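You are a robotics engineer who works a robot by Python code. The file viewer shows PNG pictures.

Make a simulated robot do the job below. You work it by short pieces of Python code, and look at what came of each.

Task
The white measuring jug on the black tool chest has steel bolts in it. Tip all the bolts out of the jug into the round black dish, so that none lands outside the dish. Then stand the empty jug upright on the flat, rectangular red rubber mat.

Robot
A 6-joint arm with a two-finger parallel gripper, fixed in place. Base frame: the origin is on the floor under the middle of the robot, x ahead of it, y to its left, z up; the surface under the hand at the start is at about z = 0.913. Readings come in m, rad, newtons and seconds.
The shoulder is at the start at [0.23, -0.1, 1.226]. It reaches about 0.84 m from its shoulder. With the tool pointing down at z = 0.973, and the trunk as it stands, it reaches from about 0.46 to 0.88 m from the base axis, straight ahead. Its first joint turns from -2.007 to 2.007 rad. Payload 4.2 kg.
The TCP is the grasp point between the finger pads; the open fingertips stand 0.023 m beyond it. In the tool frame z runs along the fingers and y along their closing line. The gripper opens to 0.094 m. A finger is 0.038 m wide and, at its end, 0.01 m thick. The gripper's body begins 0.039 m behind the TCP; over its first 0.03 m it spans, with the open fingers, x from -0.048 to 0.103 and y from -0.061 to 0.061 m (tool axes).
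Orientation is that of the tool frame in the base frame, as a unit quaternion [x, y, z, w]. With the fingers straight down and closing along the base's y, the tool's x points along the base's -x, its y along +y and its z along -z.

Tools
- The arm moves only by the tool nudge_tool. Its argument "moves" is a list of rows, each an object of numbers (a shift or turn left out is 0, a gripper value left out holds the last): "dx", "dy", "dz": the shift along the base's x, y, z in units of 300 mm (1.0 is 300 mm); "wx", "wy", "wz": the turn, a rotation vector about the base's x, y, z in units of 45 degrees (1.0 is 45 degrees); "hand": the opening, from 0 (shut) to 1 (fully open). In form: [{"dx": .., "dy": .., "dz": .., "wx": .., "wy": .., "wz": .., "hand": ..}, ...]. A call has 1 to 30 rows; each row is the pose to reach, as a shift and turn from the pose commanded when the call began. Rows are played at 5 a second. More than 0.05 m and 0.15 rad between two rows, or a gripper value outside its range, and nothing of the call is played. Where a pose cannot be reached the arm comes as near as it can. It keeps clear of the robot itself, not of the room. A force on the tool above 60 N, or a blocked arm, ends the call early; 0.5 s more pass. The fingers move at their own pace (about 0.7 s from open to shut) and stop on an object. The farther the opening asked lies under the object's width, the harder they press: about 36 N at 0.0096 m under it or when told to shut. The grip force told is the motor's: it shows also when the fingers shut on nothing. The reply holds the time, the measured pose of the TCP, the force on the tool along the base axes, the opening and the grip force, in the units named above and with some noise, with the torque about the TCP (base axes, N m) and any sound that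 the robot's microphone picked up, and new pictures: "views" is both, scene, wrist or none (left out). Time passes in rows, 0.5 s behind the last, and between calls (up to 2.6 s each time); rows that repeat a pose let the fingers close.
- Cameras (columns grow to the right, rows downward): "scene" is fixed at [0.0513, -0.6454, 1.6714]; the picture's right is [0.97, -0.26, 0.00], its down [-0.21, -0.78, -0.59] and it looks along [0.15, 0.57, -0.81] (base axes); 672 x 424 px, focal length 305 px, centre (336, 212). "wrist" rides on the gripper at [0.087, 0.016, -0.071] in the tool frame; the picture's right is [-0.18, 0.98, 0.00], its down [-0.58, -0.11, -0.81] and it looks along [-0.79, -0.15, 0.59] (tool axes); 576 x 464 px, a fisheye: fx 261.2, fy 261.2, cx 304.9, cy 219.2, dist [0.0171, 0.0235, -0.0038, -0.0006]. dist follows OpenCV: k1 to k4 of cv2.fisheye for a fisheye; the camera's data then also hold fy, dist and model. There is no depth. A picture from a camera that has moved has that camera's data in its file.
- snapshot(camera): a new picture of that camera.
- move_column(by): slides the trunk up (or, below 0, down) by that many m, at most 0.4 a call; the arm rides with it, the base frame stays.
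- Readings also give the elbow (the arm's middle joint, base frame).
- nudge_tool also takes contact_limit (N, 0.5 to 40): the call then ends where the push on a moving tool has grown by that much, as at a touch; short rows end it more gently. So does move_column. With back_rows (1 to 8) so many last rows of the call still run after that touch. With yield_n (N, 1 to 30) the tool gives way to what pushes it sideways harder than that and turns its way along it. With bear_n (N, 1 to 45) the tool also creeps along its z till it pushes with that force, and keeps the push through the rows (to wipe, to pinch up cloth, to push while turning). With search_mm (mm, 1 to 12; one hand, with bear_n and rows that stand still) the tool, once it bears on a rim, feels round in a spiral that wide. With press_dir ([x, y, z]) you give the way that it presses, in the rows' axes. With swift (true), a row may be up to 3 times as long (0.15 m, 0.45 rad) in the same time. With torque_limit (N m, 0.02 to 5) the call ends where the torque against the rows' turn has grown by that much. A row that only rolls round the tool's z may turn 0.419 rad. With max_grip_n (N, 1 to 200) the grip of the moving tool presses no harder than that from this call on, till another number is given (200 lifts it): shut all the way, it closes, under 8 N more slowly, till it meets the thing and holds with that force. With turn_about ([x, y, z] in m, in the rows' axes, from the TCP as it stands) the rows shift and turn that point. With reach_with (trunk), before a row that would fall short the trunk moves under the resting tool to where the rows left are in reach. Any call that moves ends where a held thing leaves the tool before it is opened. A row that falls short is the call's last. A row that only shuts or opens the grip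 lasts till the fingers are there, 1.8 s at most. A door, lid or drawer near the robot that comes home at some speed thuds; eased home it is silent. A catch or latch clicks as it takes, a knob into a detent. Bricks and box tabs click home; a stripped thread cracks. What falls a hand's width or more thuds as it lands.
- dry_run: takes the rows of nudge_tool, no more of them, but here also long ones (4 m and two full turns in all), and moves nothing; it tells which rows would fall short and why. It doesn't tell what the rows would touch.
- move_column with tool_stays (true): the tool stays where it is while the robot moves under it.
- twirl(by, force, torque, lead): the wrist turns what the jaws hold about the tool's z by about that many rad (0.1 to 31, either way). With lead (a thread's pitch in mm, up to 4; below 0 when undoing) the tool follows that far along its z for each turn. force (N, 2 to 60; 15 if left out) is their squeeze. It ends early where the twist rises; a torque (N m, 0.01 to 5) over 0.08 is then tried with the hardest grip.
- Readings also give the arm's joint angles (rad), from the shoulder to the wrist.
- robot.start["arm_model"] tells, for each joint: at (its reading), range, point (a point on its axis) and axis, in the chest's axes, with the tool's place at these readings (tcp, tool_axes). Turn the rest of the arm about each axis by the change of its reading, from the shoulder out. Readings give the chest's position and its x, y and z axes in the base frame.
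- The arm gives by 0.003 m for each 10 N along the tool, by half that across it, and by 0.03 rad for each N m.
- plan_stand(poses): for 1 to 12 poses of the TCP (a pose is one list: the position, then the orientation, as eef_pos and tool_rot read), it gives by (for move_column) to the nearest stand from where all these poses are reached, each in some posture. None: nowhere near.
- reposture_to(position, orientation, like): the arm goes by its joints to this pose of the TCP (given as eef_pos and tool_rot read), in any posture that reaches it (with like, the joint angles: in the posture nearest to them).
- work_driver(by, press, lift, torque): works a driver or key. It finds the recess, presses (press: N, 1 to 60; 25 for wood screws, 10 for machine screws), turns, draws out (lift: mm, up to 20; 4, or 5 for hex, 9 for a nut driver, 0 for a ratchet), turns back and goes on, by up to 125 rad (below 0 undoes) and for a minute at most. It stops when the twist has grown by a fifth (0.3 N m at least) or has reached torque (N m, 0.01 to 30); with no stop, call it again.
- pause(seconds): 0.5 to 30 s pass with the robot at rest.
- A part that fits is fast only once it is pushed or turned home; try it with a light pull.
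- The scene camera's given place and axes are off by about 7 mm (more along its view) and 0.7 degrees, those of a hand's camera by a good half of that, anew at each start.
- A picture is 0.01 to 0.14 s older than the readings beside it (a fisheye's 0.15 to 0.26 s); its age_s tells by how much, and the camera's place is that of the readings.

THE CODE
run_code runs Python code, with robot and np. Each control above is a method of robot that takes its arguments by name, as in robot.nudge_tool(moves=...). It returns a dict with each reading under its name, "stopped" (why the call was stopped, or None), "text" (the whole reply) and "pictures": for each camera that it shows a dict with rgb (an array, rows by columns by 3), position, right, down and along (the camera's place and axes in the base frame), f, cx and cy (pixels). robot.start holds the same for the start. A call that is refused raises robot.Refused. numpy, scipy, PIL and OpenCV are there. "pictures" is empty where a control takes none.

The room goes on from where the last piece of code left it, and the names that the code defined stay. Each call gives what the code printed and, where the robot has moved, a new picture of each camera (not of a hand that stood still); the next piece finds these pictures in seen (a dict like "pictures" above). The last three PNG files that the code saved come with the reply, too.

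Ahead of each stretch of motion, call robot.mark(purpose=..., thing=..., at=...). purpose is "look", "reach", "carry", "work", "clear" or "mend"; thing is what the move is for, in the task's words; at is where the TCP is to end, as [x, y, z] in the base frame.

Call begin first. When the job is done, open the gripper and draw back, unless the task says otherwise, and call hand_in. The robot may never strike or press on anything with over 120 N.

Request:
begin()

```text
The code runs in /workdir/runs/start0.
time_s: 0.0
eef_pos: [0.4664, -0.3793, 1.2892]
tool_rot: [0.0, 1.0, -0.001, 0.0]
force: [-0.5, 0.0, -0.5]
ft_torque: [0.03, -0.02, 0.01]
opening: 0.0941
finger_force: 0.0
joint angles: [0.813, 0.155, 0.0, 1.901, 0.031, 1.094, -0.841]
elbow: [0.2916, -0.1646, 1.5649]
trunk travel left (down, up): [-0.821, 0.169]
chest position: [0.209, -0.0012, 1.2344]
chest axes: [[0.9998, -0.0004, 0.0173], [0.0004, 1.0, 0.0002], [-0.0173, -0.0002, 0.9998]]
at 0 s; pictures: scene, wrist
```

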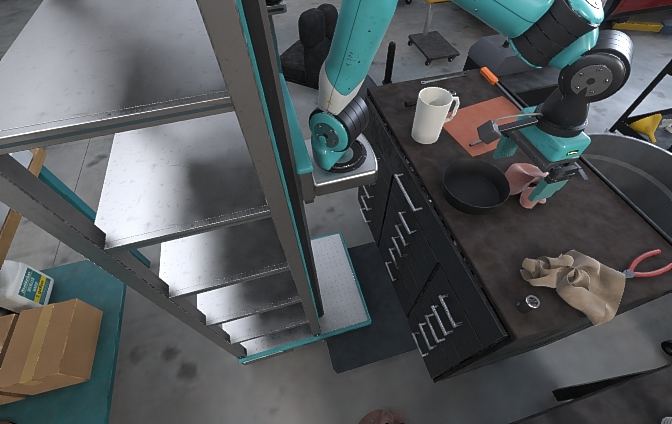

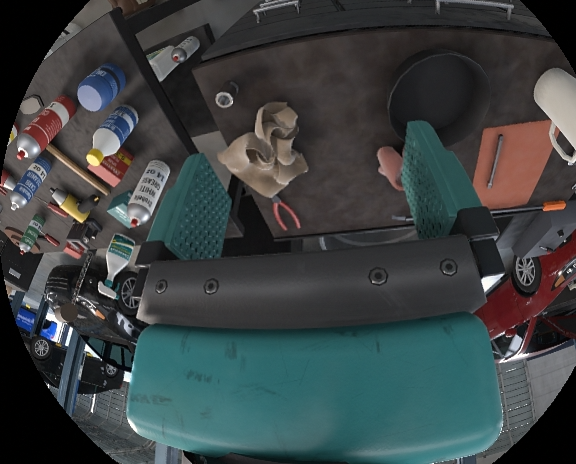

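```python
import numpy as np, cv2, json
from PIL import Image
s=robot.start
print({k:v for k,v in s.items() if k not in('pictures',)})
for k,p in s['pictures'].items():
    print(k,{a:b for a,b in p.items() if a!='rgb'})
def crop(p,box,sc,name):
    im=Image.fromarray(np.asarray(p['rgb']).astype('uint8')).crop(box)
    im=im.resize((im.width*sc,im.height*sc),Image.LANCZOS); im.save(name)
crop(s['pictures']['scene'],(380,50,600,240),5,'a.png')
crop(s['pictures']['wrist'],(360,30,576,240),5,'b.png')
```

```text
{'stopped': None, 'text': 'time_s: 0.0\neef_pos: [0.4664, -0.3793, 1.2892]\ntool_rot: [0.0, 1.0, -0.001, 0.0]\nforce: [-0.5, 0.0, -0.5]\nft_torque: [0.03, -0.02, 0.01]\nopening: 0.0941\nfinger_force: 0.0\njoint angles: [0.813, 0.155, 0.0, 1.901, 0.031, 1.094, -0.841]\nelbow: [0.2916, -0.1646, 1.5649]\ntrunk travel left (down, up): [-0.821, 0.169]\nchest position: [0.209, -0.0012, 1.2344]\nchest axes: [[0.9998, -0.0004, 0.0173], [0.0004, 1.0, 0.0002], [-0.0173, -0.0002, 0.9998]]', 'time_s': 0.0, 'eef_pos': [0.4664, -0.3793, 1.2892], 'tool_rot': [0.0, 1.0, -0.001, 0.0], 'force': [-0.5, 0.0, -0.5], 'ft_torque': [0.03, -0.02, 0.01], 'opening': 0.0941, 'finger_force': 0.0, 'joint angles': [0.813, 0.155, 0.0, 1.901, 0.031, 1.094, -0.841], 'elbow': [0.2916, -0.1646, 1.5649], 'trunk travel left (down, up)': [-0.821, 0.169], 'chest position': [0.209, -0.0012, 1.2344], 'chest axes': [[0.9998, -0.0004, 0.0173], [0.0004, 1.0, 0.0002], [-0.0173, -0.0002, 0.9998]], 'arm_model': {'at': [0.8128, 0.15603, 0.0, 1.89997, 0.03142, 1.09502, -0.8409], 'range': [[-1.95477, 1.95477], [-0.31416, 2.70526], [0.0, 0.0], [0.03491, 2.56563], [-1.46608, 1.46608], [-2.00713, 2.00713], [-3.00197, 3.00197]], 'point': [[0.0194, -0.0998, -0.1088], [0.0212, -0.0998, -0.0088], [0.0342, -0.1116, 0.0947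], [0.0892, -0.1654, 0.33], [0.2419, -0.3282, 0.2504], [0.2858, -0.3787, 0.2142], [0.2834, -0.3789, 0.1442]], 'axis': [[-0.0173, -0.0002, -0.9998], [0.7261, 0.6874, -0.0127], [0.0, 0.0, 0.0], [0.7261, 0.6874, -0.0127], [-0.336, 0.3386, -0.8789], [0.7446, 0.6669, -0.0277], [-0.0345, -0.003, -0.9994]], 'slides': [False, False, False, False, False, False, False], 'tcp': [0.2797, -0.3792, 0.0373], 'tool_axes': [[-0.9994, -0.0003, 0.0345], [-0.0004, 1.0, -0.003], [-0.0345, -0.003, -0.9994]]}}
scene {'position': array([ 0.0513, -0.6454,  1.6714]), 'right': array([ 0.9653, -0.261 ,  0.    ]), 'down': array([-0.2113, -0.7817, -0.5868]), 'along': array([ 0.1531,  0.5664, -0.8098]), 'f': 304.8, 'cx': 336.0, 'cy': 212.0, 'age_s': 0.088}
wrist {'position': array([ 0.3786, -0.3651,  1.3604]), 'right': array([ 0.1846,  0.9828, -0.0022]), 'down': array([ 0.5805, -0.1073,  0.8071]), 'along': array([ 0.793 , -0.1503, -0.5904]), 'f': 261.2, 'cx': 304.9, 'cy': 219.2, 'fy': 261.2, 'dist': array([ 0.0171,  0.0235, -0.0038, -0.0006]), 'model': 'fisheye', 'age_s': 0.197}
at 0 s; pictures: a.png, b.png
```

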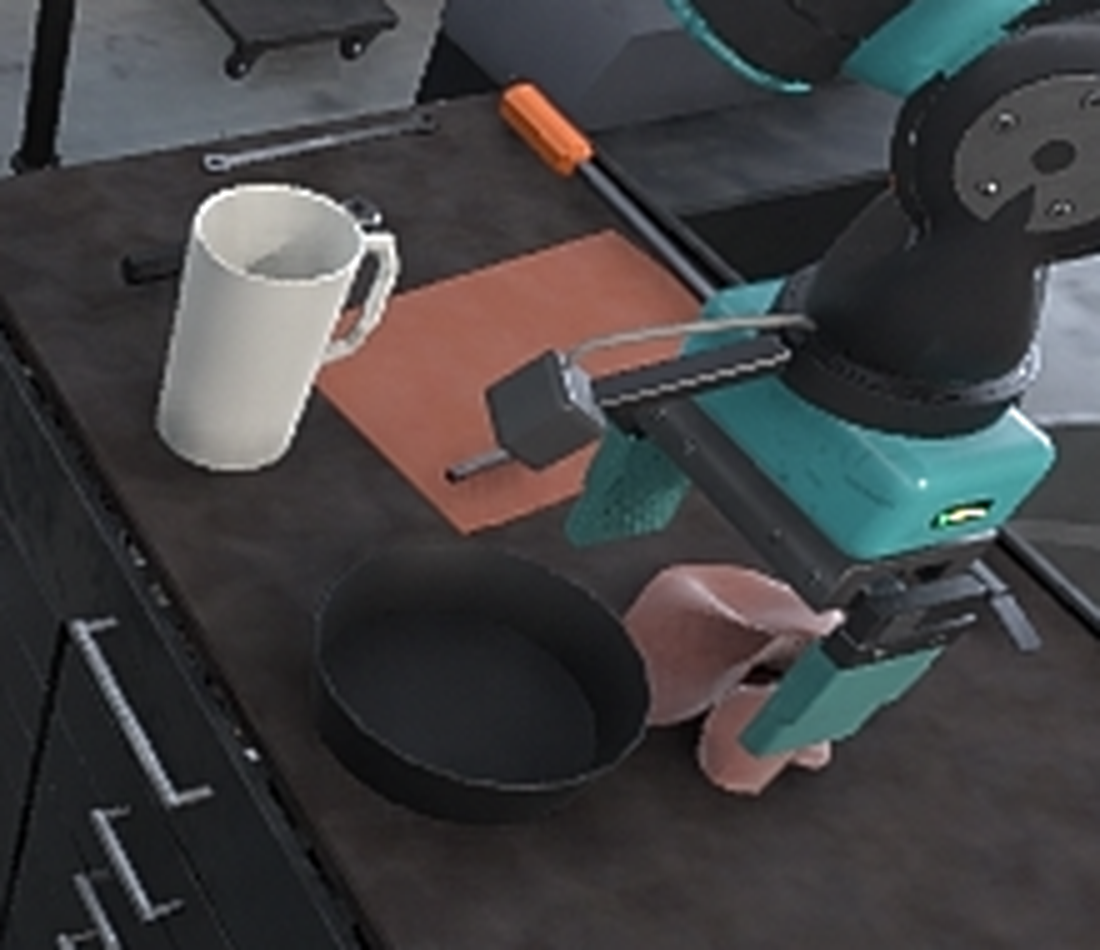

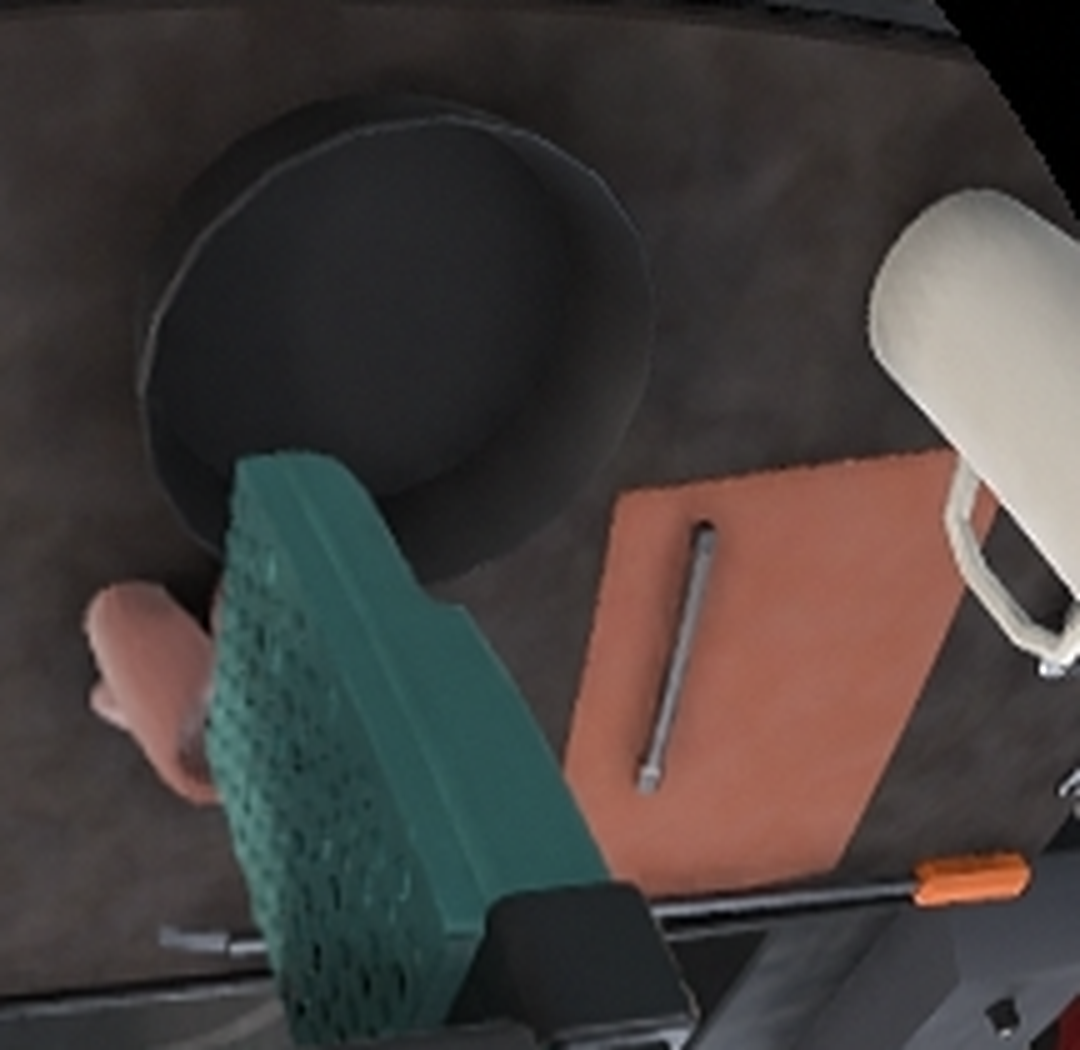

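```python
def ray(p,u,v):
    if p.get('model')=='fisheye':
        K=np.array([[p['f'],0,p['cx']],[0,p['fy'],p['cy']],[0,0,1.]])
        x=(u-p['cx'])/p['f']; y=(v-p['cy'])/p['fy']; td=np.hypot(x,y); th=td
        k=p['dist']
        for i in range(30):
            th=th-(th*(1+k[0]*th**2+k[1]*th**4+k[2]*th**6+k[3]*th**8)-td)/(1+3*k[0]*th**2+5*k[1]*th**4+7*k[2]*th**6+9*k[3]*th**8)
        d=np.array([np.sin(th)*x/td,np.sin(th)*y/td,np.cos(th)])
    else:
        d=np.array([(u-p['cx'])/p['f'],(v-p['cy'])/p['f'],1.])
    d=d[0]*np.array(p['right'])+d[1]*np.array(p['down'])+d[2]*np.array(p['along'])
    return np.array(p['position']),d/np.linalg.norm(d)
def proj(p,P):
    P=np.atleast_2d(P)-np.array(p['position'])
    x=P@p['right'];y=P@p['down'];z=P@p['along']
    if p.get('model')=='fisheye':
        r=np.hypot(x,y); th=np.arctan2(r,z);k=p['dist']
        td=th*(1+k[0]*th**2+k[1]*th**4+k[2]*th**6+k[3]*th**8)
        return np.c_[p['cx']+p['f']*td*x/r,p['cy']+p['fy']*td*y/r]
    return np.c_[p['cx']+p['f']*x/z,p['cy']+p['f']*y/z]
def onz(p,u,v,z):
    o,d=ray(p,u,v); return o+d*(z-o[2])/d[2]
def tri(*rs):
    A=np.zeros((3,3));b=np.zeros(3)
    for o,d in rs:
        M=np.eye(3)-np.outer(d,d);A+=M;b+=M@o
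    P=np.linalg.solve(A,b)
    return P,[np.linalg.norm(np.cross(P-o,d)) for o,d in rs]
np.set_printoptions(precision=4,suppress=True)
S0=s['pictures']['scene'];W0=s['pictures']['wrist']
a=lambda x,y:(380+x/5-.5,50+y/5-.5)
b=lambda x,y:(360+x/5-.5,30+y/5-.5)
print('mat corner',tri(ray(S0,*a(467,533)),ray(W0,*b(620,493))))
print('mat corner far',tri(ray(S0,*a(610,230)),ray(W0,*b(835,872))))
print('ext',tri(ray(S0,*a(452,473)),ray(W0,*b(706,526))))
print('orange',tri(ray(S0,*a(512,92)),ray(W0,*b(1028,872))))
for n,q in dict(m1=(467,533),m2=(610,230),m3=(316,382),m4=(395,297),jugbase=(228,468),jl=(160,420),jr=(296,440),dishb=(490,822)).items(): print(n,onz(S0,*a(*q),0.913))
for n,q in dict(m1=(620,493),m2=(835,872),m3=(955,450),e1=(706,526),e2=(648,790),m4=(565,770),m5=(640,895)).items(): print(n,onz(W0,*b(*q),0.913))
```

```text
mat corner (array([ 0.6307, -0.1011,  1.0215]), [np.float64(0.0036619780928620438), np.float64(0.0036619780928619583)])
mat corner far (array([1.1326, 0.3813, 0.8393]), [np.float64(0.003981053481167238), np.float64(0.003981053481167238)])
ext (array([ 0.6627, -0.0384,  1.0039]), [np.float64(0.006188893375080457), np.float64(0.006188893375080421)])
orange (array([1.0994, 0.5451, 0.8895]), [np.float64(0.001429546193527977), np.float64(0.0014295461935277998)])
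m1 [ 0.7268 -0.0054  0.913 ]
m2 [1.0331 0.2917 0.913 ]
m3 [0.6998 0.174  0.913 ]
m4 [0.8112 0.2552 0.913 ]
jugbase [0.5923 0.1014 0.913 ]
jl [0.5656 0.1641 0.913 ]
jr [0.6545 0.1166 0.913 ]
dishb [ 0.6106 -0.2348  0.913 ]
m1 [ 0.7125 -0.0217  0.913 ]
m2 [1.0296 0.2746 0.913 ]
m3 [0.6872 0.1779 0.913 ]
e1 [0.733  0.0347 0.913 ]
e2 [0.924  0.0708 0.913 ]
m4 [0.8998 0.0053 0.913 ]
m5 [1.0288 0.1074 0.913 ]
at 0 s; pictures: none, as the robot has not moved
```

```python
crop(S0,(400,75,480,155),12,'a.png')
def bright(p,box,sc,name,g=0.5):
    A=(255*(np.asarray(p['rgb'])/255.)**g).astype('uint8')
    im=Image.fromarray(A).crop(box); im=im.resize((im.width*sc,im.height*sc),Image.LANCZOS); im.save(name)
bright(S0,(430,145,530,225),10,'b.png')
crop(W0,(506,50,576,180),8,'c.png')
```

```text
at 0 s; pictures: a.png, b.png, c.png
```

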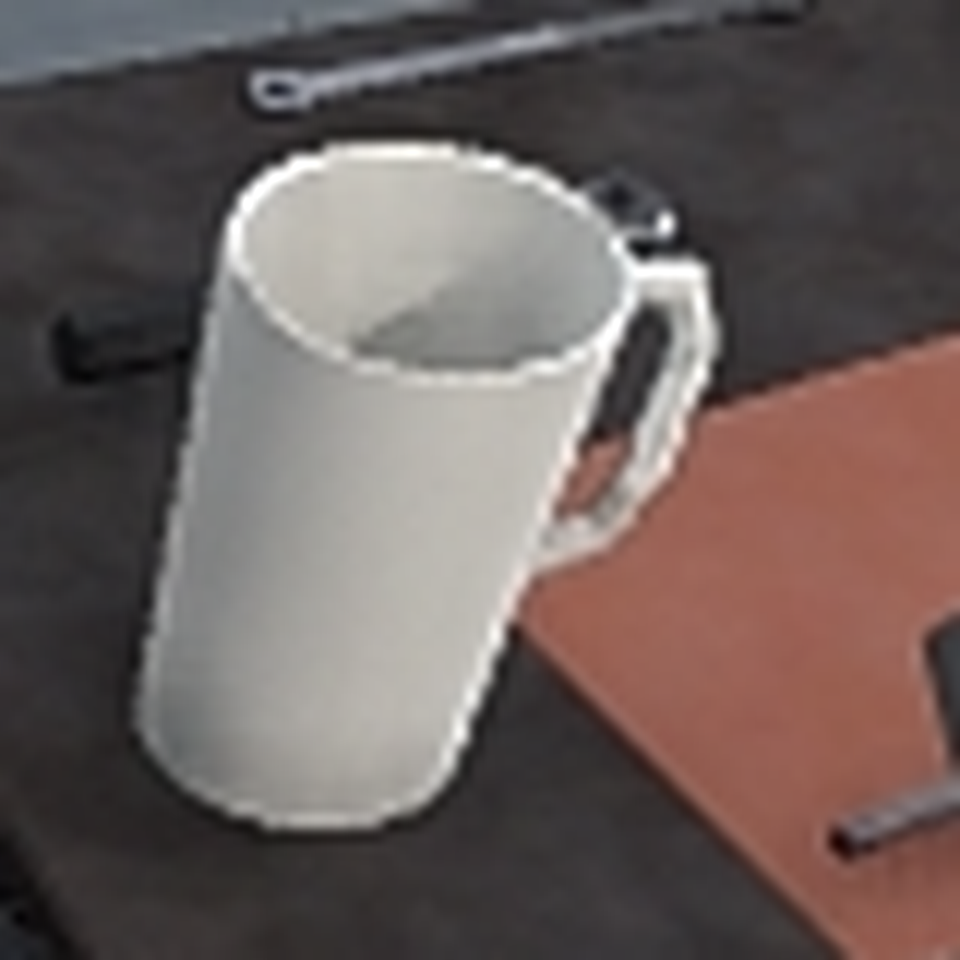

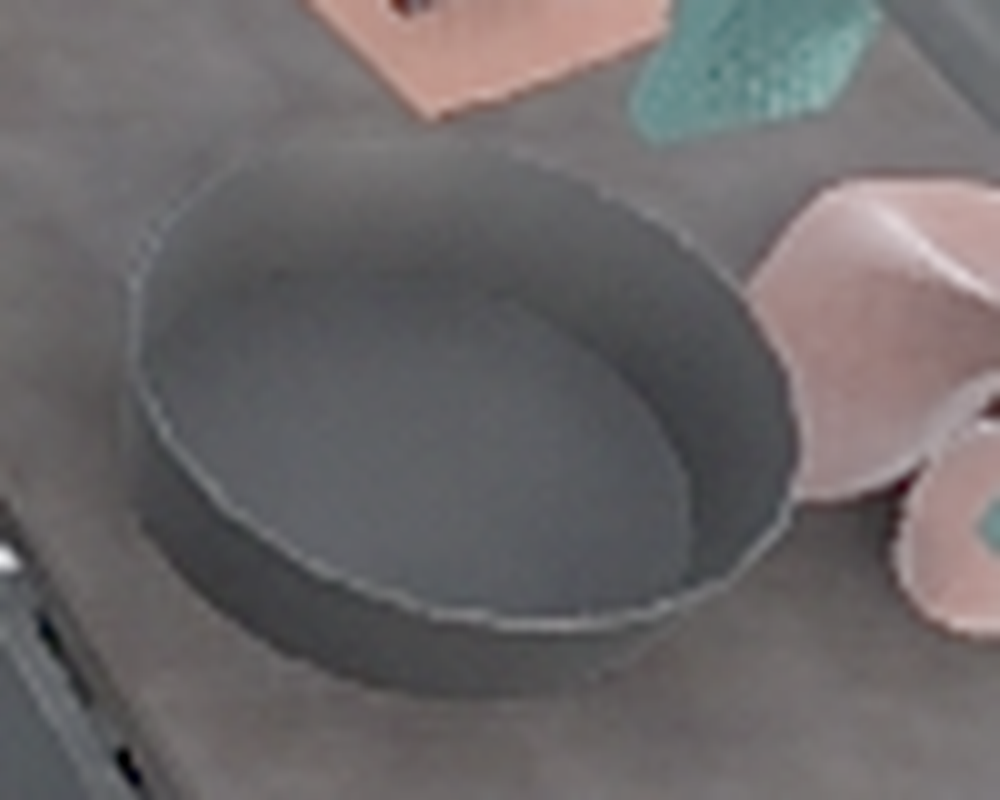

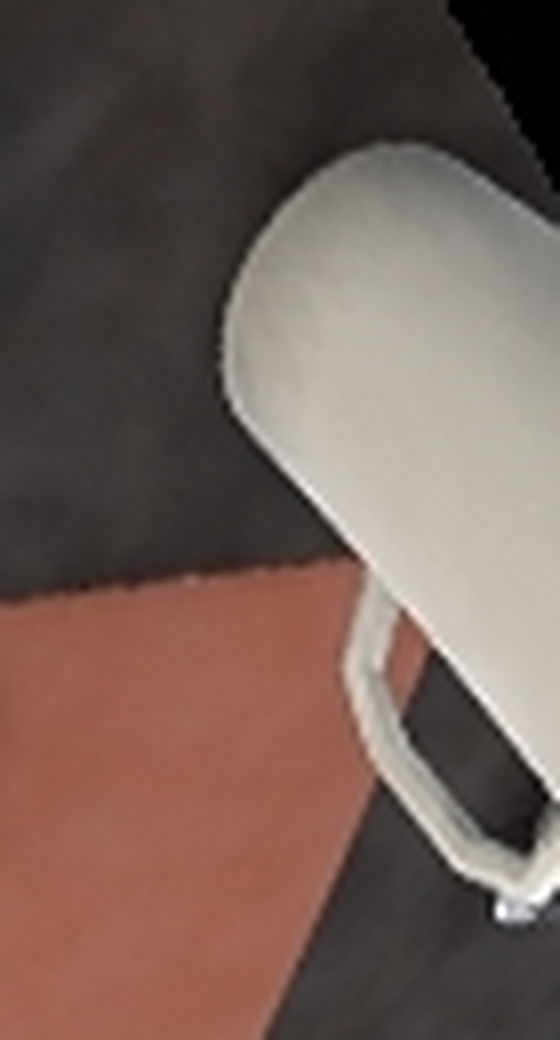

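```python
from scipy.optimize import least_squares
from scipy.spatial.transform import Rotation as Ro
ZT=0.913
def circ(c,r,z,n=720):
    t=np.linspace(0,2*np.pi,n);return np.c_[c[0]+r*np.cos(t),c[1]+r*np.sin(t),np.full(n,z)]
def cres(p,pts,c,r,z):
    return [np.linalg.norm(onz(p,u,v,z)[:2]-c)-r for u,v in pts]
ja=lambda L:[(400+x/12-.5,75+y/12-.5) for x,y in L]
rim=ja([(232,240),(260,185),(320,157),(400,148),(490,160),(570,200),(620,245),(632,285),(600,340),(540,370),(450,381),(370,368),(300,335),(250,285)])
base=ja([(138,720),(160,770),(220,812),(300,831),(380,826),(435,795),(462,750)])
def f(x): return np.r_[cres(S0,rim,x[:2],x[2],x[3]),cres(S0,base,x[:2],x[4],ZT)]
r=least_squares(f,[.61,.14,.05,1.08,.045]);print(r.x,r.fun.std())
da=lambda L:[(430+x/10-.5,145+y/10-.5) for x,y in L]
drim=da([(135,340),(150,245),(215,175),(510,148),(600,185),(690,240),(765,330),(800,440),(785,515),(730,578),(630,618),(520,624),(420,608),(320,570),(225,505),(160,425)])
dbase=da([(140,525),(200,600),(290,660),(400,692),(500,698),(600,678)])
def f(x): return np.r_[cres(S0,drim,x[:2],x[2],x[3]),cres(S0,dbase,x[:2],x[4],ZT)]
r=least_squares(f,[.65,-.14,.1,.97,.09]);print(r.x,r.fun.std())
wrim=[b(*q) for q in [(143,390),(155,320),(205,235),(275,168),(355,128),(440,118),(520,135),(595,172),(640,245),(652,320),(635,410),(570,510),(450,582),(160,480)]]
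for z in (.96,.97,.98,.99):
    r=least_squares(lambda x:cres(W0,wrim,x[:2],x[2],z),[.65,-.14,.1]);print(z,r.x,r.fun.std())
wc=lambda L:[(506+x/8-.5,50+y/8-.5) for x,y in L]
wb=wc([(430,146),(380,143),(320,175),(260,235),(228,300),(222,360),(235,410)])
r=least_squares(lambda x:cres(W0,wb,x[:2],x[2],ZT),[.6,.14,.05]);print(r.x,r.fun.std())
```

```text
[0.6083 0.1452 0.0546 1.0752 0.0506] 0.0007654953637335463
[ 0.6311 -0.1501  0.1007  0.9662  0.0903] 0.00106625332587763
0.96 [ 0.6241 -0.1631  0.1018] 0.0008925754904697861
0.97 [ 0.618  -0.1682  0.0993] 0.0008702833953032089
0.98 [ 0.6119 -0.1732  0.0967] 0.0008479913001366446
0.99 [ 0.6057 -0.1782  0.0942] 0.000825699204970129
[0.6007 0.1334 0.0494] 0.00048078925570045833
at 0 s; pictures: none, as the robot has not moved
```

```python
def onplane(p,u,v,c,phi):
    o,d=ray(p,u,v); n=np.array([-np.sin(phi),np.cos(phi),0]); c3=np.r_[c,0]
    P=o+d*((c3-o)@n)/(d@n); return np.array([(P-c3)@np.array([np.cos(phi),np.sin(phi),0]),P[2]-ZT])
hs=ja([(635,280),(692,278),(702,335),(655,460),(605,528),(545,548)])
hw=wc([(385,590),(362,672),(388,750),(468,855),(520,885)])
for ph in (-30,-20,-10,0,10,20):
    print(ph,np.round([onplane(S0,*q,[.6083,.1452],np.radians(ph)) for q in hs],3).tolist())
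    print('   ',np.round([onplane(W0,*q,[.6007,.1334],np.radians(ph)) for q in hw[::-1]],3).tolist())
AM=s['arm_model']
Q0=np.array(AM['at']);RG=np.array(AM['range']);PT=np.array(AM['point']);AX=np.array(AM['axis'])
CH=np.array(s['chest position']);CA=np.array(s['chest axes']).T
def rot(a,t):
    K=np.array([[0,-a[2],a[1]],[a[2],0,-a[0]],[-a[1],a[0],0]]);return np.eye(3)+np.sin(t)*K+(1-np.cos(t))*K@K
def fk(q,dz=0,full=False):
    R=np.eye(3);t=np.zeros(3);pts=[]
    for i in range(7):
        pts.append(R@PT[i]+t)
        if i==2: continue
        Ri=rot(AX[i]/np.linalg.norm(AX[i]),q[i]-Q0[i])
        t=t+R@(PT[i]-Ri@PT[i]);R=R@Ri
    p=CA@(R@np.array(AM['tcp'])+t)+CH+[0,0,dz]; M=CA@R@np.array(AM['tool_axes']).T
    if full: return p,M,(CA@np.array(pts).T).T+CH+[0,0,dz]
    return p,M
print(fk(np.array(s['joint angles']),full=True))
IDX=[0,1,3,4,5,6]
def ik(p,M,q0,dz=0):
    def f(x):
        q=np.zeros(7);q[IDX]=x;pp,MM=fk(q,dz)
        return np.r_[pp-p,0.2*Ro.from_matrix(MM@M.T).as_rotvec()]
    x0=np.clip(np.array(q0)[IDX],RG[IDX,0]+1e-3,RG[IDX,1]-1e-3)
    r=least_squares(f,x0,bounds=(RG[IDX,0],RG[IDX,1]),max_nfev=40,xtol=1e-5,ftol=1e-5)
    q=np.zeros(7);q[IDX]=r.x
    return q,np.linalg.norm(r.fun)
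def margin(q): return np.minimum(q-RG[:,0],RG[:,1]-q)[IDX].min()
```

```text
-30 [[0.054, 0.165], [0.069, 0.168], [0.076, 0.152], [0.076, 0.111], [0.07, 0.087], [0.055, 0.077]]
    [[0.077, 0.161], [0.083, 0.145], [0.082, 0.107], [0.074, 0.084], [0.054, 0.071]]
-20 [[0.057, 0.159], [0.072, 0.161], [0.08, 0.143], [0.08, 0.102], [0.073, 0.078], [0.058, 0.07]]
    [[0.079, 0.154], [0.085, 0.137], [0.084, 0.097], [0.075, 0.075], [0.055, 0.065]]
-10 [[0.061, 0.152], [0.078, 0.152], [0.087, 0.133], [0.086, 0.091], [0.079, 0.068], [0.062, 0.062]]
    [[0.084, 0.146], [0.09, 0.128], [0.089, 0.088], [0.079, 0.066], [0.057, 0.058]]
0 [[0.069, 0.144], [0.087, 0.142], [0.098, 0.121], [0.098, 0.078], [0.089, 0.056], [0.07, 0.052]]
    [[0.091, 0.137], [0.099, 0.118], [0.098, 0.076], [0.087, 0.055], [0.062, 0.05]]
10 [[0.081, 0.133], [0.104, 0.128], [0.116, 0.105], [0.116, 0.061], [0.105, 0.04], [0.082, 0.039]]
    [[0.104, 0.126], [0.113, 0.105], [0.112, 0.062], [0.099, 0.041], [0.07, 0.04]]
20 [[0.102, 0.117], [0.132, 0.106], [0.149, 0.08], [0.149, 0.035], [0.134, 0.015], [0.104, 0.02]]
    [[0.126, 0.11], [0.137, 0.086], [0.135, 0.042], [0.119, 0.023], [0.083, 0.027]]
(array([ 0.4877, -0.3804,  1.2765]), array([[-0.9998, -0.0002, -0.0164],
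       [-0.0002,  1.    , -0.0034],
       [ 0.0164, -0.0034, -0.9998]]), array([[ 0.2302, -0.101 ,  1.1259],
       [ 0.2303, -0.101 ,  1.2259],
       [ 0.2414, -0.1128,  1.3297],
       [ 0.2922, -0.1665,  1.5659],
       [ 0.4461, -0.3293,  1.489 ],
       [ 0.4906, -0.3798,  1.4535],
       [ 0.4895, -0.3801,  1.3835]]))
at 0 s; pictures: none, as the robot has not moved
```

```python
from PIL import ImageDraw
def overlay(p,box,sc,name,lines=(),pts=(),g=1.0):
    A=(255*(np.asarray(p['rgb'])/255.)**g).astype('uint8')
    im=Image.fromarray(A).crop(box); im=im.resize((im.width*sc,im.height*sc),Image.LANCZOS); d=ImageDraw.Draw(im)
    T=lambda P:(proj(p,P)+.5-np.array(box[:2]))*sc
    for L,c in lines: d.line([tuple(x) for x in T(np.array(L))],fill=c,width=1)
    for P,c in pts:
        for x,y in T(np.array(P)): d.ellipse([x-3,y-3,x+3,y+3],fill=c)
    im.save(name)
p0=np.array(s['eef_pos']);R0=Ro.from_quat(s['tool_rot']).as_matrix()
def fing(p,R,op=0.094):
    L=[]
    for sg in(-1,1):
        L.append(([p+R@np.array([x,sg*op/2,z]) for x,z in [(-.019,-.039),(-.019,.023),(.019,.023),(.019,-.039),(-.019,-.039)]],'red'))
    return L
pm,Rm,J=fk(np.array(s['joint angles']),full=True)
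overlay(W0,(100,80,540,340),3,'a.png',fing(p0,R0),[([p0],'red'),([pm],'yellow')])
overlay(S0,(460,20,650,230),5,'b.png',fing(p0,R0),[([p0,W0['position']],'red'),([pm],'yellow'),(J,'blue')])
```

```text
at 0 s; pictures: a.png, b.png
```

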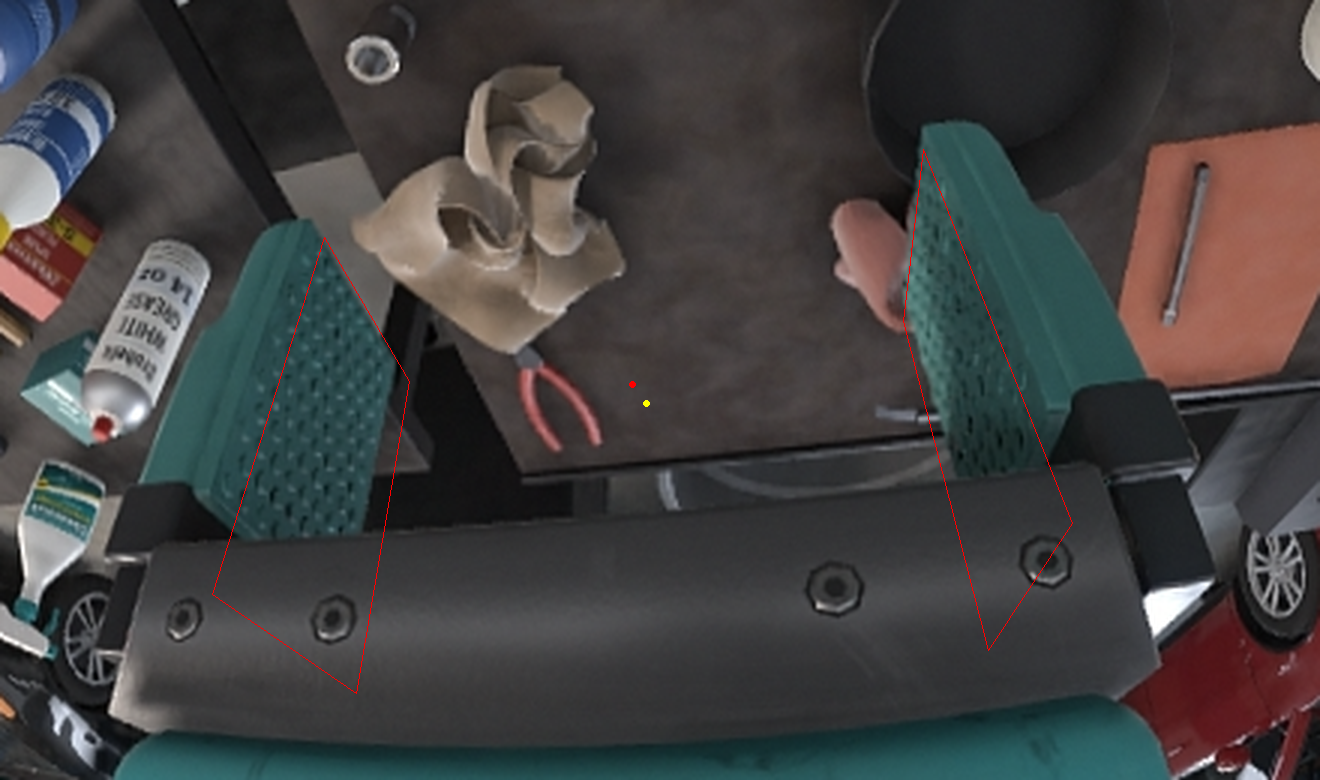

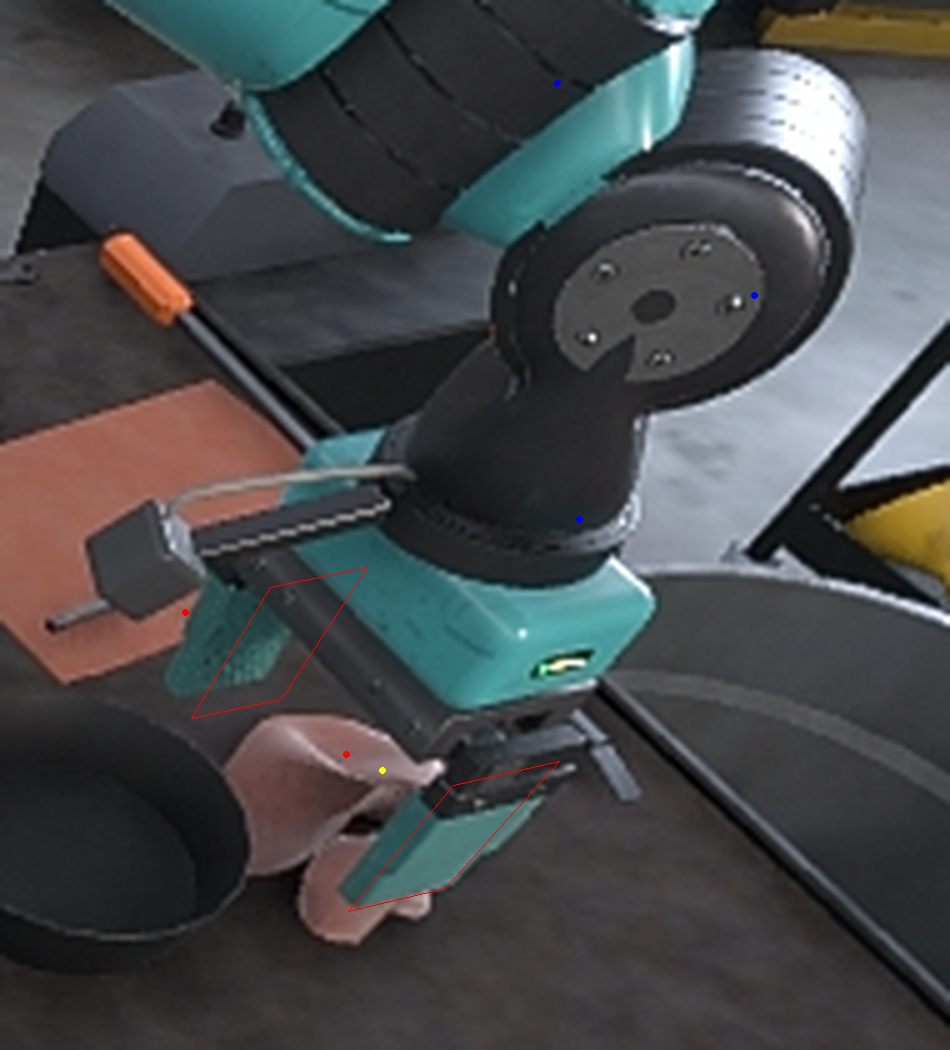

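```python
fk_raw=fk
pm,Rm=fk_raw(np.array(s['joint angles']))
TOFF=Rm.T@(p0-pm);ROFF=Rm.T@R0
print(TOFF)
def fk(q,dz=0,full=False):
    p,M,J=fk_raw(q,dz,True)
    return (p+M@TOFF,M@ROFF,J) if full else (p+M@TOFF,M@ROFF)
Rz=lambda d:rot([0,0,1],np.radians(d))
def grip(beta,r=0.090,z=0.118):
    b_=np.radians(beta);zt=np.array([-np.sin(b_),0,-np.cos(b_)]);xt=np.array([-np.cos(b_),0,np.sin(b_)])
    return np.array([r,0,z]),np.c_[xt,np.cross(zt,xt),zt]
JC=np.array([.604,.139,ZT]);PHI=-8;DC=np.array([.626,-.158]);H=.162;RR=.054
def pourpose(psi,th,gam=0,lipz=1.0,back=.035):
    d=Rz(psi)@[1,0,0];ax=np.cross([0,0,1],d)
    Rj0=Rz(psi+180+gam);Rj=rot(ax,np.radians(th))@Rj0
    lipj=Rj0.T@d*RR+[0,0,H]
    lip=np.r_[DC,lipz]-back*d
    return lip-Rj@lipj,Rj
qs=np.array(s['joint angles'])
for beta in(10,20,30,40):
    g,G=grip(beta)
    for dz in(-.1,0,.1):
        q,e=ik(JC+Rz(PHI)@g,Rz(PHI)@G,qs,dz);print('grasp',beta,dz,round(e,4),round(margin(q),2),q)
for beta in(20,35):
  g,G=grip(beta)
  for dz in(-.2,-.1,0):
    for psi in(150,180,210,240,270,300):
        q,e=ik(JC+Rz(PHI)@g,Rz(PHI)@G,qs,dz);out=[]
        for th in(30,60,90,110,125,140):
            pj,Rj=pourpose(psi,th,lipz=1.0+max(0,H*np.cos(np.radians(th))))
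            q,e=ik(pj+Rj@g,Rj@G,q,dz);out.append(round(margin(q),2) if e<.002 else -round(e,3))
        print(beta,dz,psi,[float(o) for o in out],np.round(q,2))
```

```text
[ 0.0215  0.0011 -0.0123]
grasp 10 -0.1 0.0 0.88 [-0.3741  0.837   0.      1.3355 -0.2161  1.1274  0.7011]
grasp 10 0 0.0 1.06 [-0.3816  1.0071  0.      1.3512 -0.1596  0.9439  0.6424]
grasp 10 0.1 0.0 1.19 [-0.3846  1.2219  0.      1.2619 -0.1377  0.8194  0.6166]
grasp 20 -0.1 0.0 0.69 [-0.2998  0.965   0.      1.1384 -0.6574  1.3217  1.0554]
grasp 20 0 0.0 0.86 [-0.3286  1.1051  0.      1.1864 -0.4018  1.1496  0.8106]
grasp 20 0.1 0.0 0.96 [-0.3372  1.3187  0.      1.0799 -0.3314  1.0473  0.7385]
grasp 30 -0.1 0.022 0.31 [-0.2442  1.0771  0.      0.9919 -1.1524  1.3721  1.4981]
grasp 30 0 0.0063 0.42 [-0.2509  1.2975  0.      0.8666 -1.0434  1.3495  1.3775]
grasp 30 0.1 0.0032 0.57 [-0.2615  1.5272  0.      0.6965 -0.8954  1.3166  1.2309]
grasp 40 -0.1 0.0493 0.13 [-0.2162  1.1073  0.      1.0008 -1.3328  1.3265  1.654 ]
grasp 40 0 0.0343 0.3 [-0.2284  1.3074  0.      0.9006 -1.1633  1.3239  1.4734]
grasp 40 0.1 0.0313 0.47 [-0.2409  1.5221  0.      0.7479 -0.9912  1.3024  1.3026]
20 -0.2 150 [0.36, -0.042, -0.164, -0.233, -0.29, -0.351] [ 0.09  0.8   0.    0.03 -1.47  2.01  1.84]
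20 -0.2 180 [0.37, -0.04, -0.167, -0.241, -0.299, -0.359] [ 0.21  0.79  0.    0.03  1.47  2.01 -1.8 ]
20 -0.2 210 [-0.009, 0.64, 0.49, 0.14, -0.039, -0.098] [ 0.81  0.21  0.    2.48 -1.47 -0.41 -1.06]
20 -0.2 240 [0.32, 0.46, 0.14, -0.039, -0.089, -0.14] [ 0.79  0.35  0.    2.2  -1.47 -0.07 -0.88]
20 -0.2 270 [0.54, 0.0, -0.046, -0.108, -0.153, -0.195] [ 0.7   0.47  0.    2.   -1.47  0.18 -0.81]
20 -0.2 300 [0.28, -0.039, -0.102, -0.169, -0.214, -0.255] [ 0.62  0.56  0.    1.92 -1.47  0.53 -0.99]
20 -0.1 150 [0.79, 0.7, 0.32, 0.01, -0.059, -0.121] [-0.49  0.45  0.    2.57  1.47 -0.52  1.4 ]
20 -0.1 180 [0.77, 0.7, 0.3, 0.0, -0.062, -0.126] [ 0.59  0.45  0.    2.57 -1.47 -0.94 -1.41]
20 -0.1 210 [0.83, 0.69, 0.37, -0.002, -0.061, -0.12] [ 0.87  0.51  0.    2.51 -1.47 -0.2  -1.41]
20 -0.1 240 [0.8, 0.67, 0.22, -0.031, -0.084, -0.137] [ 0.87  0.65  0.    2.29 -1.47  0.17 -1.35]
20 -0.1 270 [0.58, 0.41, -0.013, -0.08, -0.129, -0.175] [ 0.79  0.74  0.    2.1  -1.47  0.45 -1.3 ]
20 -0.1 300 [0.34, 0.17, -0.055, -0.126, -0.175, -0.222] [ 0.67  0.81  0.    1.97 -1.47  0.79 -1.37]
20 0 150 [1.05, 0.75, 0.27, -0.03, -0.088, -0.136] [-1.05  1.39  0.    2.57  1.47  0.42  2.52]
20 0 180 [1.03, 0.76, 0.25, 0.03, -0.023, -0.085] [ 0.15  0.8   0.    2.57  0.2  -2.01  0.22]
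20 0 210 [1.05, 0.73, 0.32, -0.021, -0.075, -0.117] [ 1.19  1.15  0.    2.57 -1.47  0.31 -2.22]
20 0 240 [0.9, 0.66, 0.25, -0.022, -0.074, -0.121] [ 0.96  1.01  0.    2.28 -1.47  0.36 -1.75]
20 0 270 [0.61, 0.55, 0.09, -0.054, -0.104, -0.153] [ 0.83  1.02  0.    2.04 -1.47  0.58 -1.54]
20 0 300 [0.28, 0.44, -0.016, -0.09, -0.144, -0.195] [ 0.68  1.04  0.    1.87 -1.47  0.88 -1.49]
35 -0.2 150 [-0.017, -0.013, -0.13, -0.198, -0.254, -0.314] [ 0.09  0.84  0.    0.03 -1.47  2.01  1.83]
35 -0.2 180 [-0.023, -0.009, -0.132, -0.205, -0.263, -0.324] [ 0.21  0.82  0.    0.03  1.47  2.01 -1.77]
35 -0.2 210 [0.0, -0.019, -0.127, -0.192, -0.248, -0.307] [ 0.19  0.87  0.    0.03  1.47  2.01 -1.95]
35 -0.2 240 [0.31, 0.56, 0.31, -0.005, -0.051, -0.1] [ 0.82  0.36  0.    2.17 -1.47  0.09 -0.95]
35 -0.2 270 [-0.013, 0.2, -0.019, -0.075, -0.118, -0.16] [ 0.72  0.47  0.    1.96 -1.47  0.36 -0.94]
35 -0.2 300 [-0.048, -0.009, -0.067, -0.132, -0.177, -0.219] [ 0.61  0.56  0.    1.87 -1.47  0.71 -1.15]
35 -0.1 150 [0.35, -0.049, 0.44, 0.13, -0.019, -0.076] [-0.53  0.49  0.    2.57  1.47 -0.43  1.45]
35 -0.1 180 [0.31, 0.79, 0.43, 0.1, -0.033, -0.09] [ 0.66  0.5   0.    2.57 -1.47 -0.81 -1.44]
35 -0.1 210 [0.36, -0.054, 0.47, 0.23, -0.01, -0.068] [ 0.91  0.53  0.    2.53 -1.47 -0.14 -1.48]
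35 -0.1 240 [-0.013, 0.68, 0.45, 0.07, -0.038, -0.088] [ 0.87  0.64  0.    2.25 -1.47  0.23 -1.34]
35 -0.1 270 [-0.06, 0.57, 0.15, -0.041, -0.088, -0.133] [ 0.77  0.72  0.    2.02 -1.47  0.52 -1.29]
35 -0.1 300 [-0.104, 0.45, -0.018, -0.087, -0.136, -0.183] [ 0.64  0.78  0.    1.87 -1.47  0.86 -1.37]
35 0 150 [0.34, -0.071, -0.192, -0.266, -0.325, -0.385] [ 0.05  1.33  0.    0.03 -1.47  2.01  2.12]
35 0 180 [0.41, -0.068, -0.191, -0.268, -0.313, -0.314] [ 0.35  2.19  0.    0.03 -1.47 -1.38 -1.17]
35 0 210 [0.01, -0.082, 0.39, 0.18, -0.025, -0.073] [ 0.99  0.93  0.    2.5  -1.47  0.02 -1.87]
35 0 240 [-0.043, 0.75, 0.48, 0.14, -0.024, -0.072] [ 0.91  0.96  0.    2.2  -1.47  0.33 -1.63]
35 0 270 [-0.098, 0.56, 0.36, -0.012, -0.061, -0.109] [ 0.79  0.99  0.    1.95 -1.47  0.61 -1.47]
35 0 300 [-0.153, 0.38, 0.25, -0.05, -0.103, -0.154] [ 0.64  1.01  0.    1.77 -1.47  0.93 -1.47]
at 0 s; pictures: none, as the robot has not moved
```

```python
from scipy.optimize import minimize
import time
def grip(beta,r=0.090,z=0.118,flip=False):
    b_=np.radians(beta);zt=np.array([-np.sin(b_),0,-np.cos(b_)]);xt=np.array([-np.cos(b_),0,np.sin(b_)])*(-1 if flip else 1)
    return np.array([r,0,z]),np.c_[xt,np.cross(zt,xt),zt]
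t0=time.time()
for flip in(False,True):
  for phi in(-15,-8,0,10):
    o=[]
    for dz in(0,.08,.16):
        q=np.array([-.38,1,0,1.35,-.16,.94,.64-(np.pi if flip else 0)]);best=0
        for beta in range(10,70,2):
            g,G=grip(beta,flip=flip);q,e=ik(JC+Rz(phi)@g,Rz(phi)@G,q,dz)
            if e>5e-4:break
            best=beta
        o.append(best)
    print(flip,phi,o)
def jugpose(q,dz,g,G):
    p,M,J=fk(q,dz,True);Rj=M@G.T;return p-Rj@g,Rj,p,M,J
def lipof(pj,Rj):
    u=Rj[:,2];dn=np.array([0,0,-1.])+u[2]*u;dn/=np.linalg.norm(dn);d=np.r_[u[:2],0];d/=np.linalg.norm(d)
    return pj+H*u+RR*dn,d
def best(beta,flip,back,lipz,dzfix=None,m=.05,seed=None):
    g,G=grip(beta,flip=flip)
    def un(x):
        q=np.zeros(7);q[IDX]=x[:6];return q,x[6]
    def obj(x): return jugpose(*un(x),g,G)[1][2,2]
    def con(x):
        pj,Rj,p,M,J=jugpose(*un(x),g,G);lip,d=lipof(pj,Rj);return 5*(lip+back*d-np.r_[DC,lipz])
    res=[]
    for x0 in ([.15,.8,2.4,.2,-1.8,.2],[.9,.6,2.4,-1.3,-.2,-1.4],[-.5,.5,2.4,1.3,-.4,1.4],[.5,.6,2.4,-.7,-1.5,-.7]):
        x0=np.r_[x0,dzfix or 0.]
        if flip:x0[5]=np.clip(x0[5]-np.pi*np.sign(x0[5]),-2.9,2.9)
        r=minimize(obj,x0,constraints=[dict(type='eq',fun=con)],bounds=[(RG[i,0]+m,RG[i,1]-m) for i in IDX]+[(-.4,.16) if dzfix is None else (dzfix,dzfix+1e-6)],method='SLSQP',options=dict(maxiter=60))
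        if np.abs(con(r.x)).max()<.005:
            pj,Rj,p,M,J=jugpose(*un(r.x),g,G);lip,d=lipof(pj,Rj)
            res.append((round(np.degrees(np.arccos(r.fun))),round(np.degrees(np.arctan2(d[1],d[0]))),np.round(r.x,2).tolist(),'wz',round(J[5,2],3)))
    return res
for beta,flip in((26,False),(36,True)):
    for dzf in(None,0.):
        print(beta,flip,dzf)
        for r in best(beta,flip,.05,.99,dzf):print('   ',r)
print(time.time()-t0)
```

```text
False -15 [30, 30, 28]
False -8 [26, 28, 26]
False 0 [26, 26, 24]
False 10 [24, 26, 24]
True -15 [36, 38, 38]
True -8 [34, 36, 36]
True 0 [32, 34, 34]
True 10 [32, 34, 34]
26 False None
    (122, 172, [0.15, 0.92, 2.52, 0.02, -1.96, 0.02, 0.04], 'wz', np.float64(1.142))
    (151, 175, [0.65, -0.14, 2.52, -1.42, -1.08, -1.0, -0.4], 'wz', np.float64(1.025))
    (151, 169, [-0.36, -0.14, 2.52, 1.42, -1.08, 1.0, -0.4], 'wz', np.float64(1.025))
    (122, 172, [0.15, 0.92, 2.52, 0.02, -1.96, 0.02, 0.04], 'wz', np.float64(1.142))
26 False 0.0
    (121, 172, [0.21, 0.84, 2.52, 0.66, -1.96, 0.94, 0.0], 'wz', np.float64(1.136))
    (109, -146, [0.65, 0.86, 2.22, -1.42, -0.25, -1.32, 0.0], 'wz', np.float64(1.182))
    (109, 129, [-0.36, 0.86, 2.22, 1.42, -0.24, 1.33, 0.0], 'wz', np.float64(1.183))
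    (121, 171, [0.08, 0.84, 2.52, -0.67, -1.96, -0.95, 0.0], 'wz', np.float64(1.137))
36 True None
    (126, 172, [0.15, 0.99, 2.52, 0.14, -1.96, -2.95, 0.02], 'wz', np.float64(1.107))
    (150, 179, [0.68, -0.06, 2.52, -1.42, -0.92, 2.17, -0.4], 'wz', np.float64(1.009))
    (150, 164, [-0.4, -0.05, 2.52, 1.42, -0.92, -2.17, -0.4], 'wz', np.float64(1.009))
    (126, 172, [0.13, 0.99, 2.52, -0.14, -1.96, 2.95, 0.02], 'wz', np.float64(1.107))
36 True 0.0
    (115, 171, [0.12, 0.74, 2.52, 0.15, -1.5, -2.95, 0.0], 'wz', np.float64(1.148))
    (116, -125, [0.71, 0.99, 2.18, -1.42, 0.07, 1.49, 0.0], 'wz', np.float64(1.142))
    (116, 110, [-0.43, 0.98, 2.18, 1.42, 0.05, -1.51, 0.0], 'wz', np.float64(1.142))
    (124, 171, [0.11, 0.94, 2.52, -0.6, -1.96, 2.33, 0.0], 'wz', np.float64(1.108))
2.1234753131866455
at 0 s; pictures: none, as the robot has not moved
```

```python
for dz in(-.05,-.1,-.15,-.2,-.25,-.3):
    o=[]
    for flip in (False,True):
      for lift in(0,.08):
        q=np.array([-.38,1,0,1.35,-.16,.94,.64-(np.pi if flip else 0)]);bb=-1
        for beta in range(0,70,2):
            g,G=grip(beta,flip=flip);q,e=ik(JC+[0,0,lift]+Rz(PHI)@g,Rz(PHI)@G,q,dz)
            if e>5e-4:break
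            bb=beta
        o.append(bb)
    print('dz',dz,'max beta',o)
    for beta in(15,25):
        g,G=grip(beta)
        for r in best(beta,False,.04,.99,dz,m=.08):
            x=r[2];q=np.zeros(7);q[IDX]=x[:6];pj,Rj,p,M,J=jugpose(q,x[6],g,G)
            print('   ',beta,r,'s_z',round(Rj[2,1],2))
```

```text
dz -0.05 max beta [24, 18, 32, 24]
    15 (104, 172, [0.14, 0.49, 2.49, 0.01, -1.37, 0.01, -0.05], 'wz', np.float64(1.168)) s_z 0.0
    15 (113, 171, [0.04, 0.74, 2.49, -0.81, -1.93, -1.33, -0.05], 'wz', np.float64(1.121)) s_z -0.48
    15 (113, 173, [0.25, 0.74, 2.49, 0.81, -1.93, 1.32, -0.05], 'wz', np.float64(1.12)) s_z 0.47
    15 (104, 172, [0.14, 0.49, 2.49, 0.01, -1.37, 0.01, -0.05], 'wz', np.float64(1.168)) s_z 0.0
    25 (106, 172, [0.15, 0.41, 2.49, -0.03, -1.15, -0.03, -0.05], 'wz', np.float64(1.19)) s_z -0.0
    25 (109, -162, [0.64, 0.68, 2.4, -1.39, -0.54, -1.28, -0.05], 'wz', np.float64(1.181)) s_z 0.14
    25 (109, 146, [-0.35, 0.67, 2.41, 1.39, -0.55, 1.28, -0.05], 'wz', np.float64(1.181)) s_z -0.14
    25 (109, -162, [0.64, 0.68, 2.4, -1.39, -0.54, -1.28, -0.05], 'wz', np.float64(1.181)) s_z 0.14
dz -0.1 max beta [22, 14, 28, 20]
    15 (105, 172, [0.15, 0.32, 2.49, -0.01, -1.22, -0.01, -0.1], 'wz', np.float64(1.165)) s_z -0.0
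    15 (105, 180, [0.53, 0.55, 2.49, -1.39, -1.0, -1.24, -0.1], 'wz', np.float64(1.163)) s_z 0.12
    15 (105, 164, [-0.25, 0.55, 2.49, 1.39, -0.99, 1.23, -0.1], 'wz', np.float64(1.163)) s_z -0.13
    15 (105, 172, [0.15, 0.32, 2.49, -0.01, -1.22, -0.01, -0.1], 'wz', np.float64(1.165)) s_z -0.0
    25 (112, 154, [-0.35, 0.52, 2.49, 1.39, -0.68, 1.22, -0.1], 'wz', np.float64(1.17)) s_z -0.13
    25 (112, -170, [0.64, 0.52, 2.49, -1.39, -0.68, -1.22, -0.1], 'wz', np.float64(1.17)) s_z 0.13
    25 (112, 154, [-0.36, 0.52, 2.49, 1.39, -0.68, 1.22, -0.1], 'wz', np.float64(1.17)) s_z -0.13
    25 (112, -170, [0.64, 0.52, 2.49, -1.39, -0.68, -1.22, -0.1], 'wz', np.float64(1.17)) s_z 0.13
dz -0.15 max beta [18, 8, 22, 14]
    15 (108, 172, [0.16, 0.17, 2.49, -0.03, -1.12, -0.03, -0.15], 'wz', np.float64(1.157)) s_z -0.0
    15 (110, -177, [0.59, 0.42, 2.49, -1.39, -0.88, -1.13, -0.15], 'wz', np.float64(1.149)) s_z 0.15
    15 (110, 161, [-0.31, 0.41, 2.49, 1.39, -0.87, 1.12, -0.15], 'wz', np.float64(1.149)) s_z -0.16
    15 (110, -177, [0.59, 0.42, 2.49, -1.39, -0.88, -1.13, -0.15], 'wz', np.float64(1.149)) s_z 0.15
    25 (116, 154, [-0.4, 0.39, 2.49, 1.39, -0.63, 1.09, -0.15], 'wz', np.float64(1.157)) s_z -0.16
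    25 (116, -171, [0.68, 0.39, 2.49, -1.39, -0.63, -1.1, -0.15], 'wz', np.float64(1.156)) s_z 0.15
    25 (116, 154, [-0.4, 0.39, 2.49, 1.39, -0.63, 1.09, -0.15], 'wz', np.float64(1.157)) s_z -0.16
    25 (116, -171, [0.68, 0.39, 2.49, -1.39, -0.63, -1.1, -0.15], 'wz', np.float64(1.156)) s_z 0.15
dz -0.2 max beta [12, 4, 18, 8]
    15 (115, 161, [-0.34, 0.28, 2.49, 1.39, -0.84, 1.02, -0.2], 'wz', np.float64(1.133)) s_z -0.17
    15 (115, -177, [0.63, 0.29, 2.49, -1.39, -0.84, -1.03, -0.2], 'wz', np.float64(1.133)) s_z 0.16
    15 (115, 161, [-0.34, 0.28, 2.49, 1.39, -0.84, 1.02, -0.2], 'wz', np.float64(1.133)) s_z -0.17
    15 (115, -177, [0.63, 0.29, 2.49, -1.39, -0.84, -1.03, -0.2], 'wz', np.float64(1.133)) s_z 0.16
    25 (121, 156, [-0.43, 0.25, 2.49, 1.39, -0.62, 0.99, -0.2], 'wz', np.float64(1.141)) s_z -0.15
    25 (121, -172, [0.72, 0.26, 2.49, -1.39, -0.63, -0.99, -0.2], 'wz', np.float64(1.141)) s_z 0.16
    25 (121, 156, [-0.43, 0.25, 2.49, 1.39, -0.62, 0.99, -0.2], 'wz', np.float64(1.141)) s_z -0.15
    25 (121, -172, [0.72, 0.26, 2.49, -1.39, -0.63, -0.99, -0.2], 'wz', np.float64(1.141)) s_z 0.16
dz -0.25 max beta [6, -1, 12, 2]
    15 (120, 162, [-0.37, 0.16, 2.49, 1.39, -0.86, 0.95, -0.25], 'wz', np.float64(1.114)) s_z -0.16
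    15 (120, -178, [0.65, 0.16, 2.49, -1.39, -0.86, -0.96, -0.25], 'wz', np.float64(1.114)) s_z 0.15
    15 (120, 162, [-0.37, 0.16, 2.49, 1.39, -0.86, 0.95, -0.25], 'wz', np.float64(1.114)) s_z -0.16
    15 (120, -178, [0.65, 0.16, 2.49, -1.39, -0.86, -0.96, -0.25], 'wz', np.float64(1.114)) s_z 0.15
    25 (126, 158, [-0.45, 0.13, 2.49, 1.39, -0.66, 0.9, -0.25], 'wz', np.float64(1.122)) s_z -0.15
    25 (126, -174, [0.74, 0.13, 2.49, -1.39, -0.66, -0.91, -0.25], 'wz', np.float64(1.122)) s_z 0.14
    25 (126, 158, [-0.45, 0.13, 2.49, 1.39, -0.66, 0.9, -0.25], 'wz', np.float64(1.122)) s_z -0.15
    25 (126, -174, [0.74, 0.13, 2.49, -1.39, -0.66, -0.91, -0.25], 'wz', np.float64(1.122)) s_z 0.14
dz -0.3 max beta [2, 8, 6, 16]
    15 (127, 164, [-0.37, 0.05, 2.49, 1.39, -0.92, 0.92, -0.3], 'wz', np.float64(1.091)) s_z -0.13
    15 (127, 180, [0.66, 0.05, 2.49, -1.39, -0.92, -0.92, -0.3], 'wz', np.float64(1.091)) s_z 0.12
    15 (127, 164, [-0.37, 0.05, 2.49, 1.39, -0.92, 0.92, -0.3], 'wz', np.float64(1.091)) s_z -0.13
    15 (127, 180, [0.66, 0.05, 2.49, -1.39, -0.92, -0.92, -0.3], 'wz', np.float64(1.091)) s_z 0.12
    25 (132, 160, [-0.47, 0.01, 2.49, 1.39, -0.72, 0.84, -0.3], 'wz', np.float64(1.099)) s_z -0.12
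    25 (132, -177, [0.75, 0.01, 2.49, -1.39, -0.72, -0.85, -0.3], 'wz', np.float64(1.099)) s_z 0.11
    25 (132, 160, [-0.47, 0.01, 2.49, 1.39, -0.72, 0.84, -0.3], 'wz', np.float64(1.099)) s_z -0.12
    25 (132, -177, [0.75, 0.01, 2.49, -1.39, -0.72, -0.85, -0.3], 'wz', np.float64(1.099)) s_z 0.11
at 0 s; pictures: none, as the robot has not moved
```

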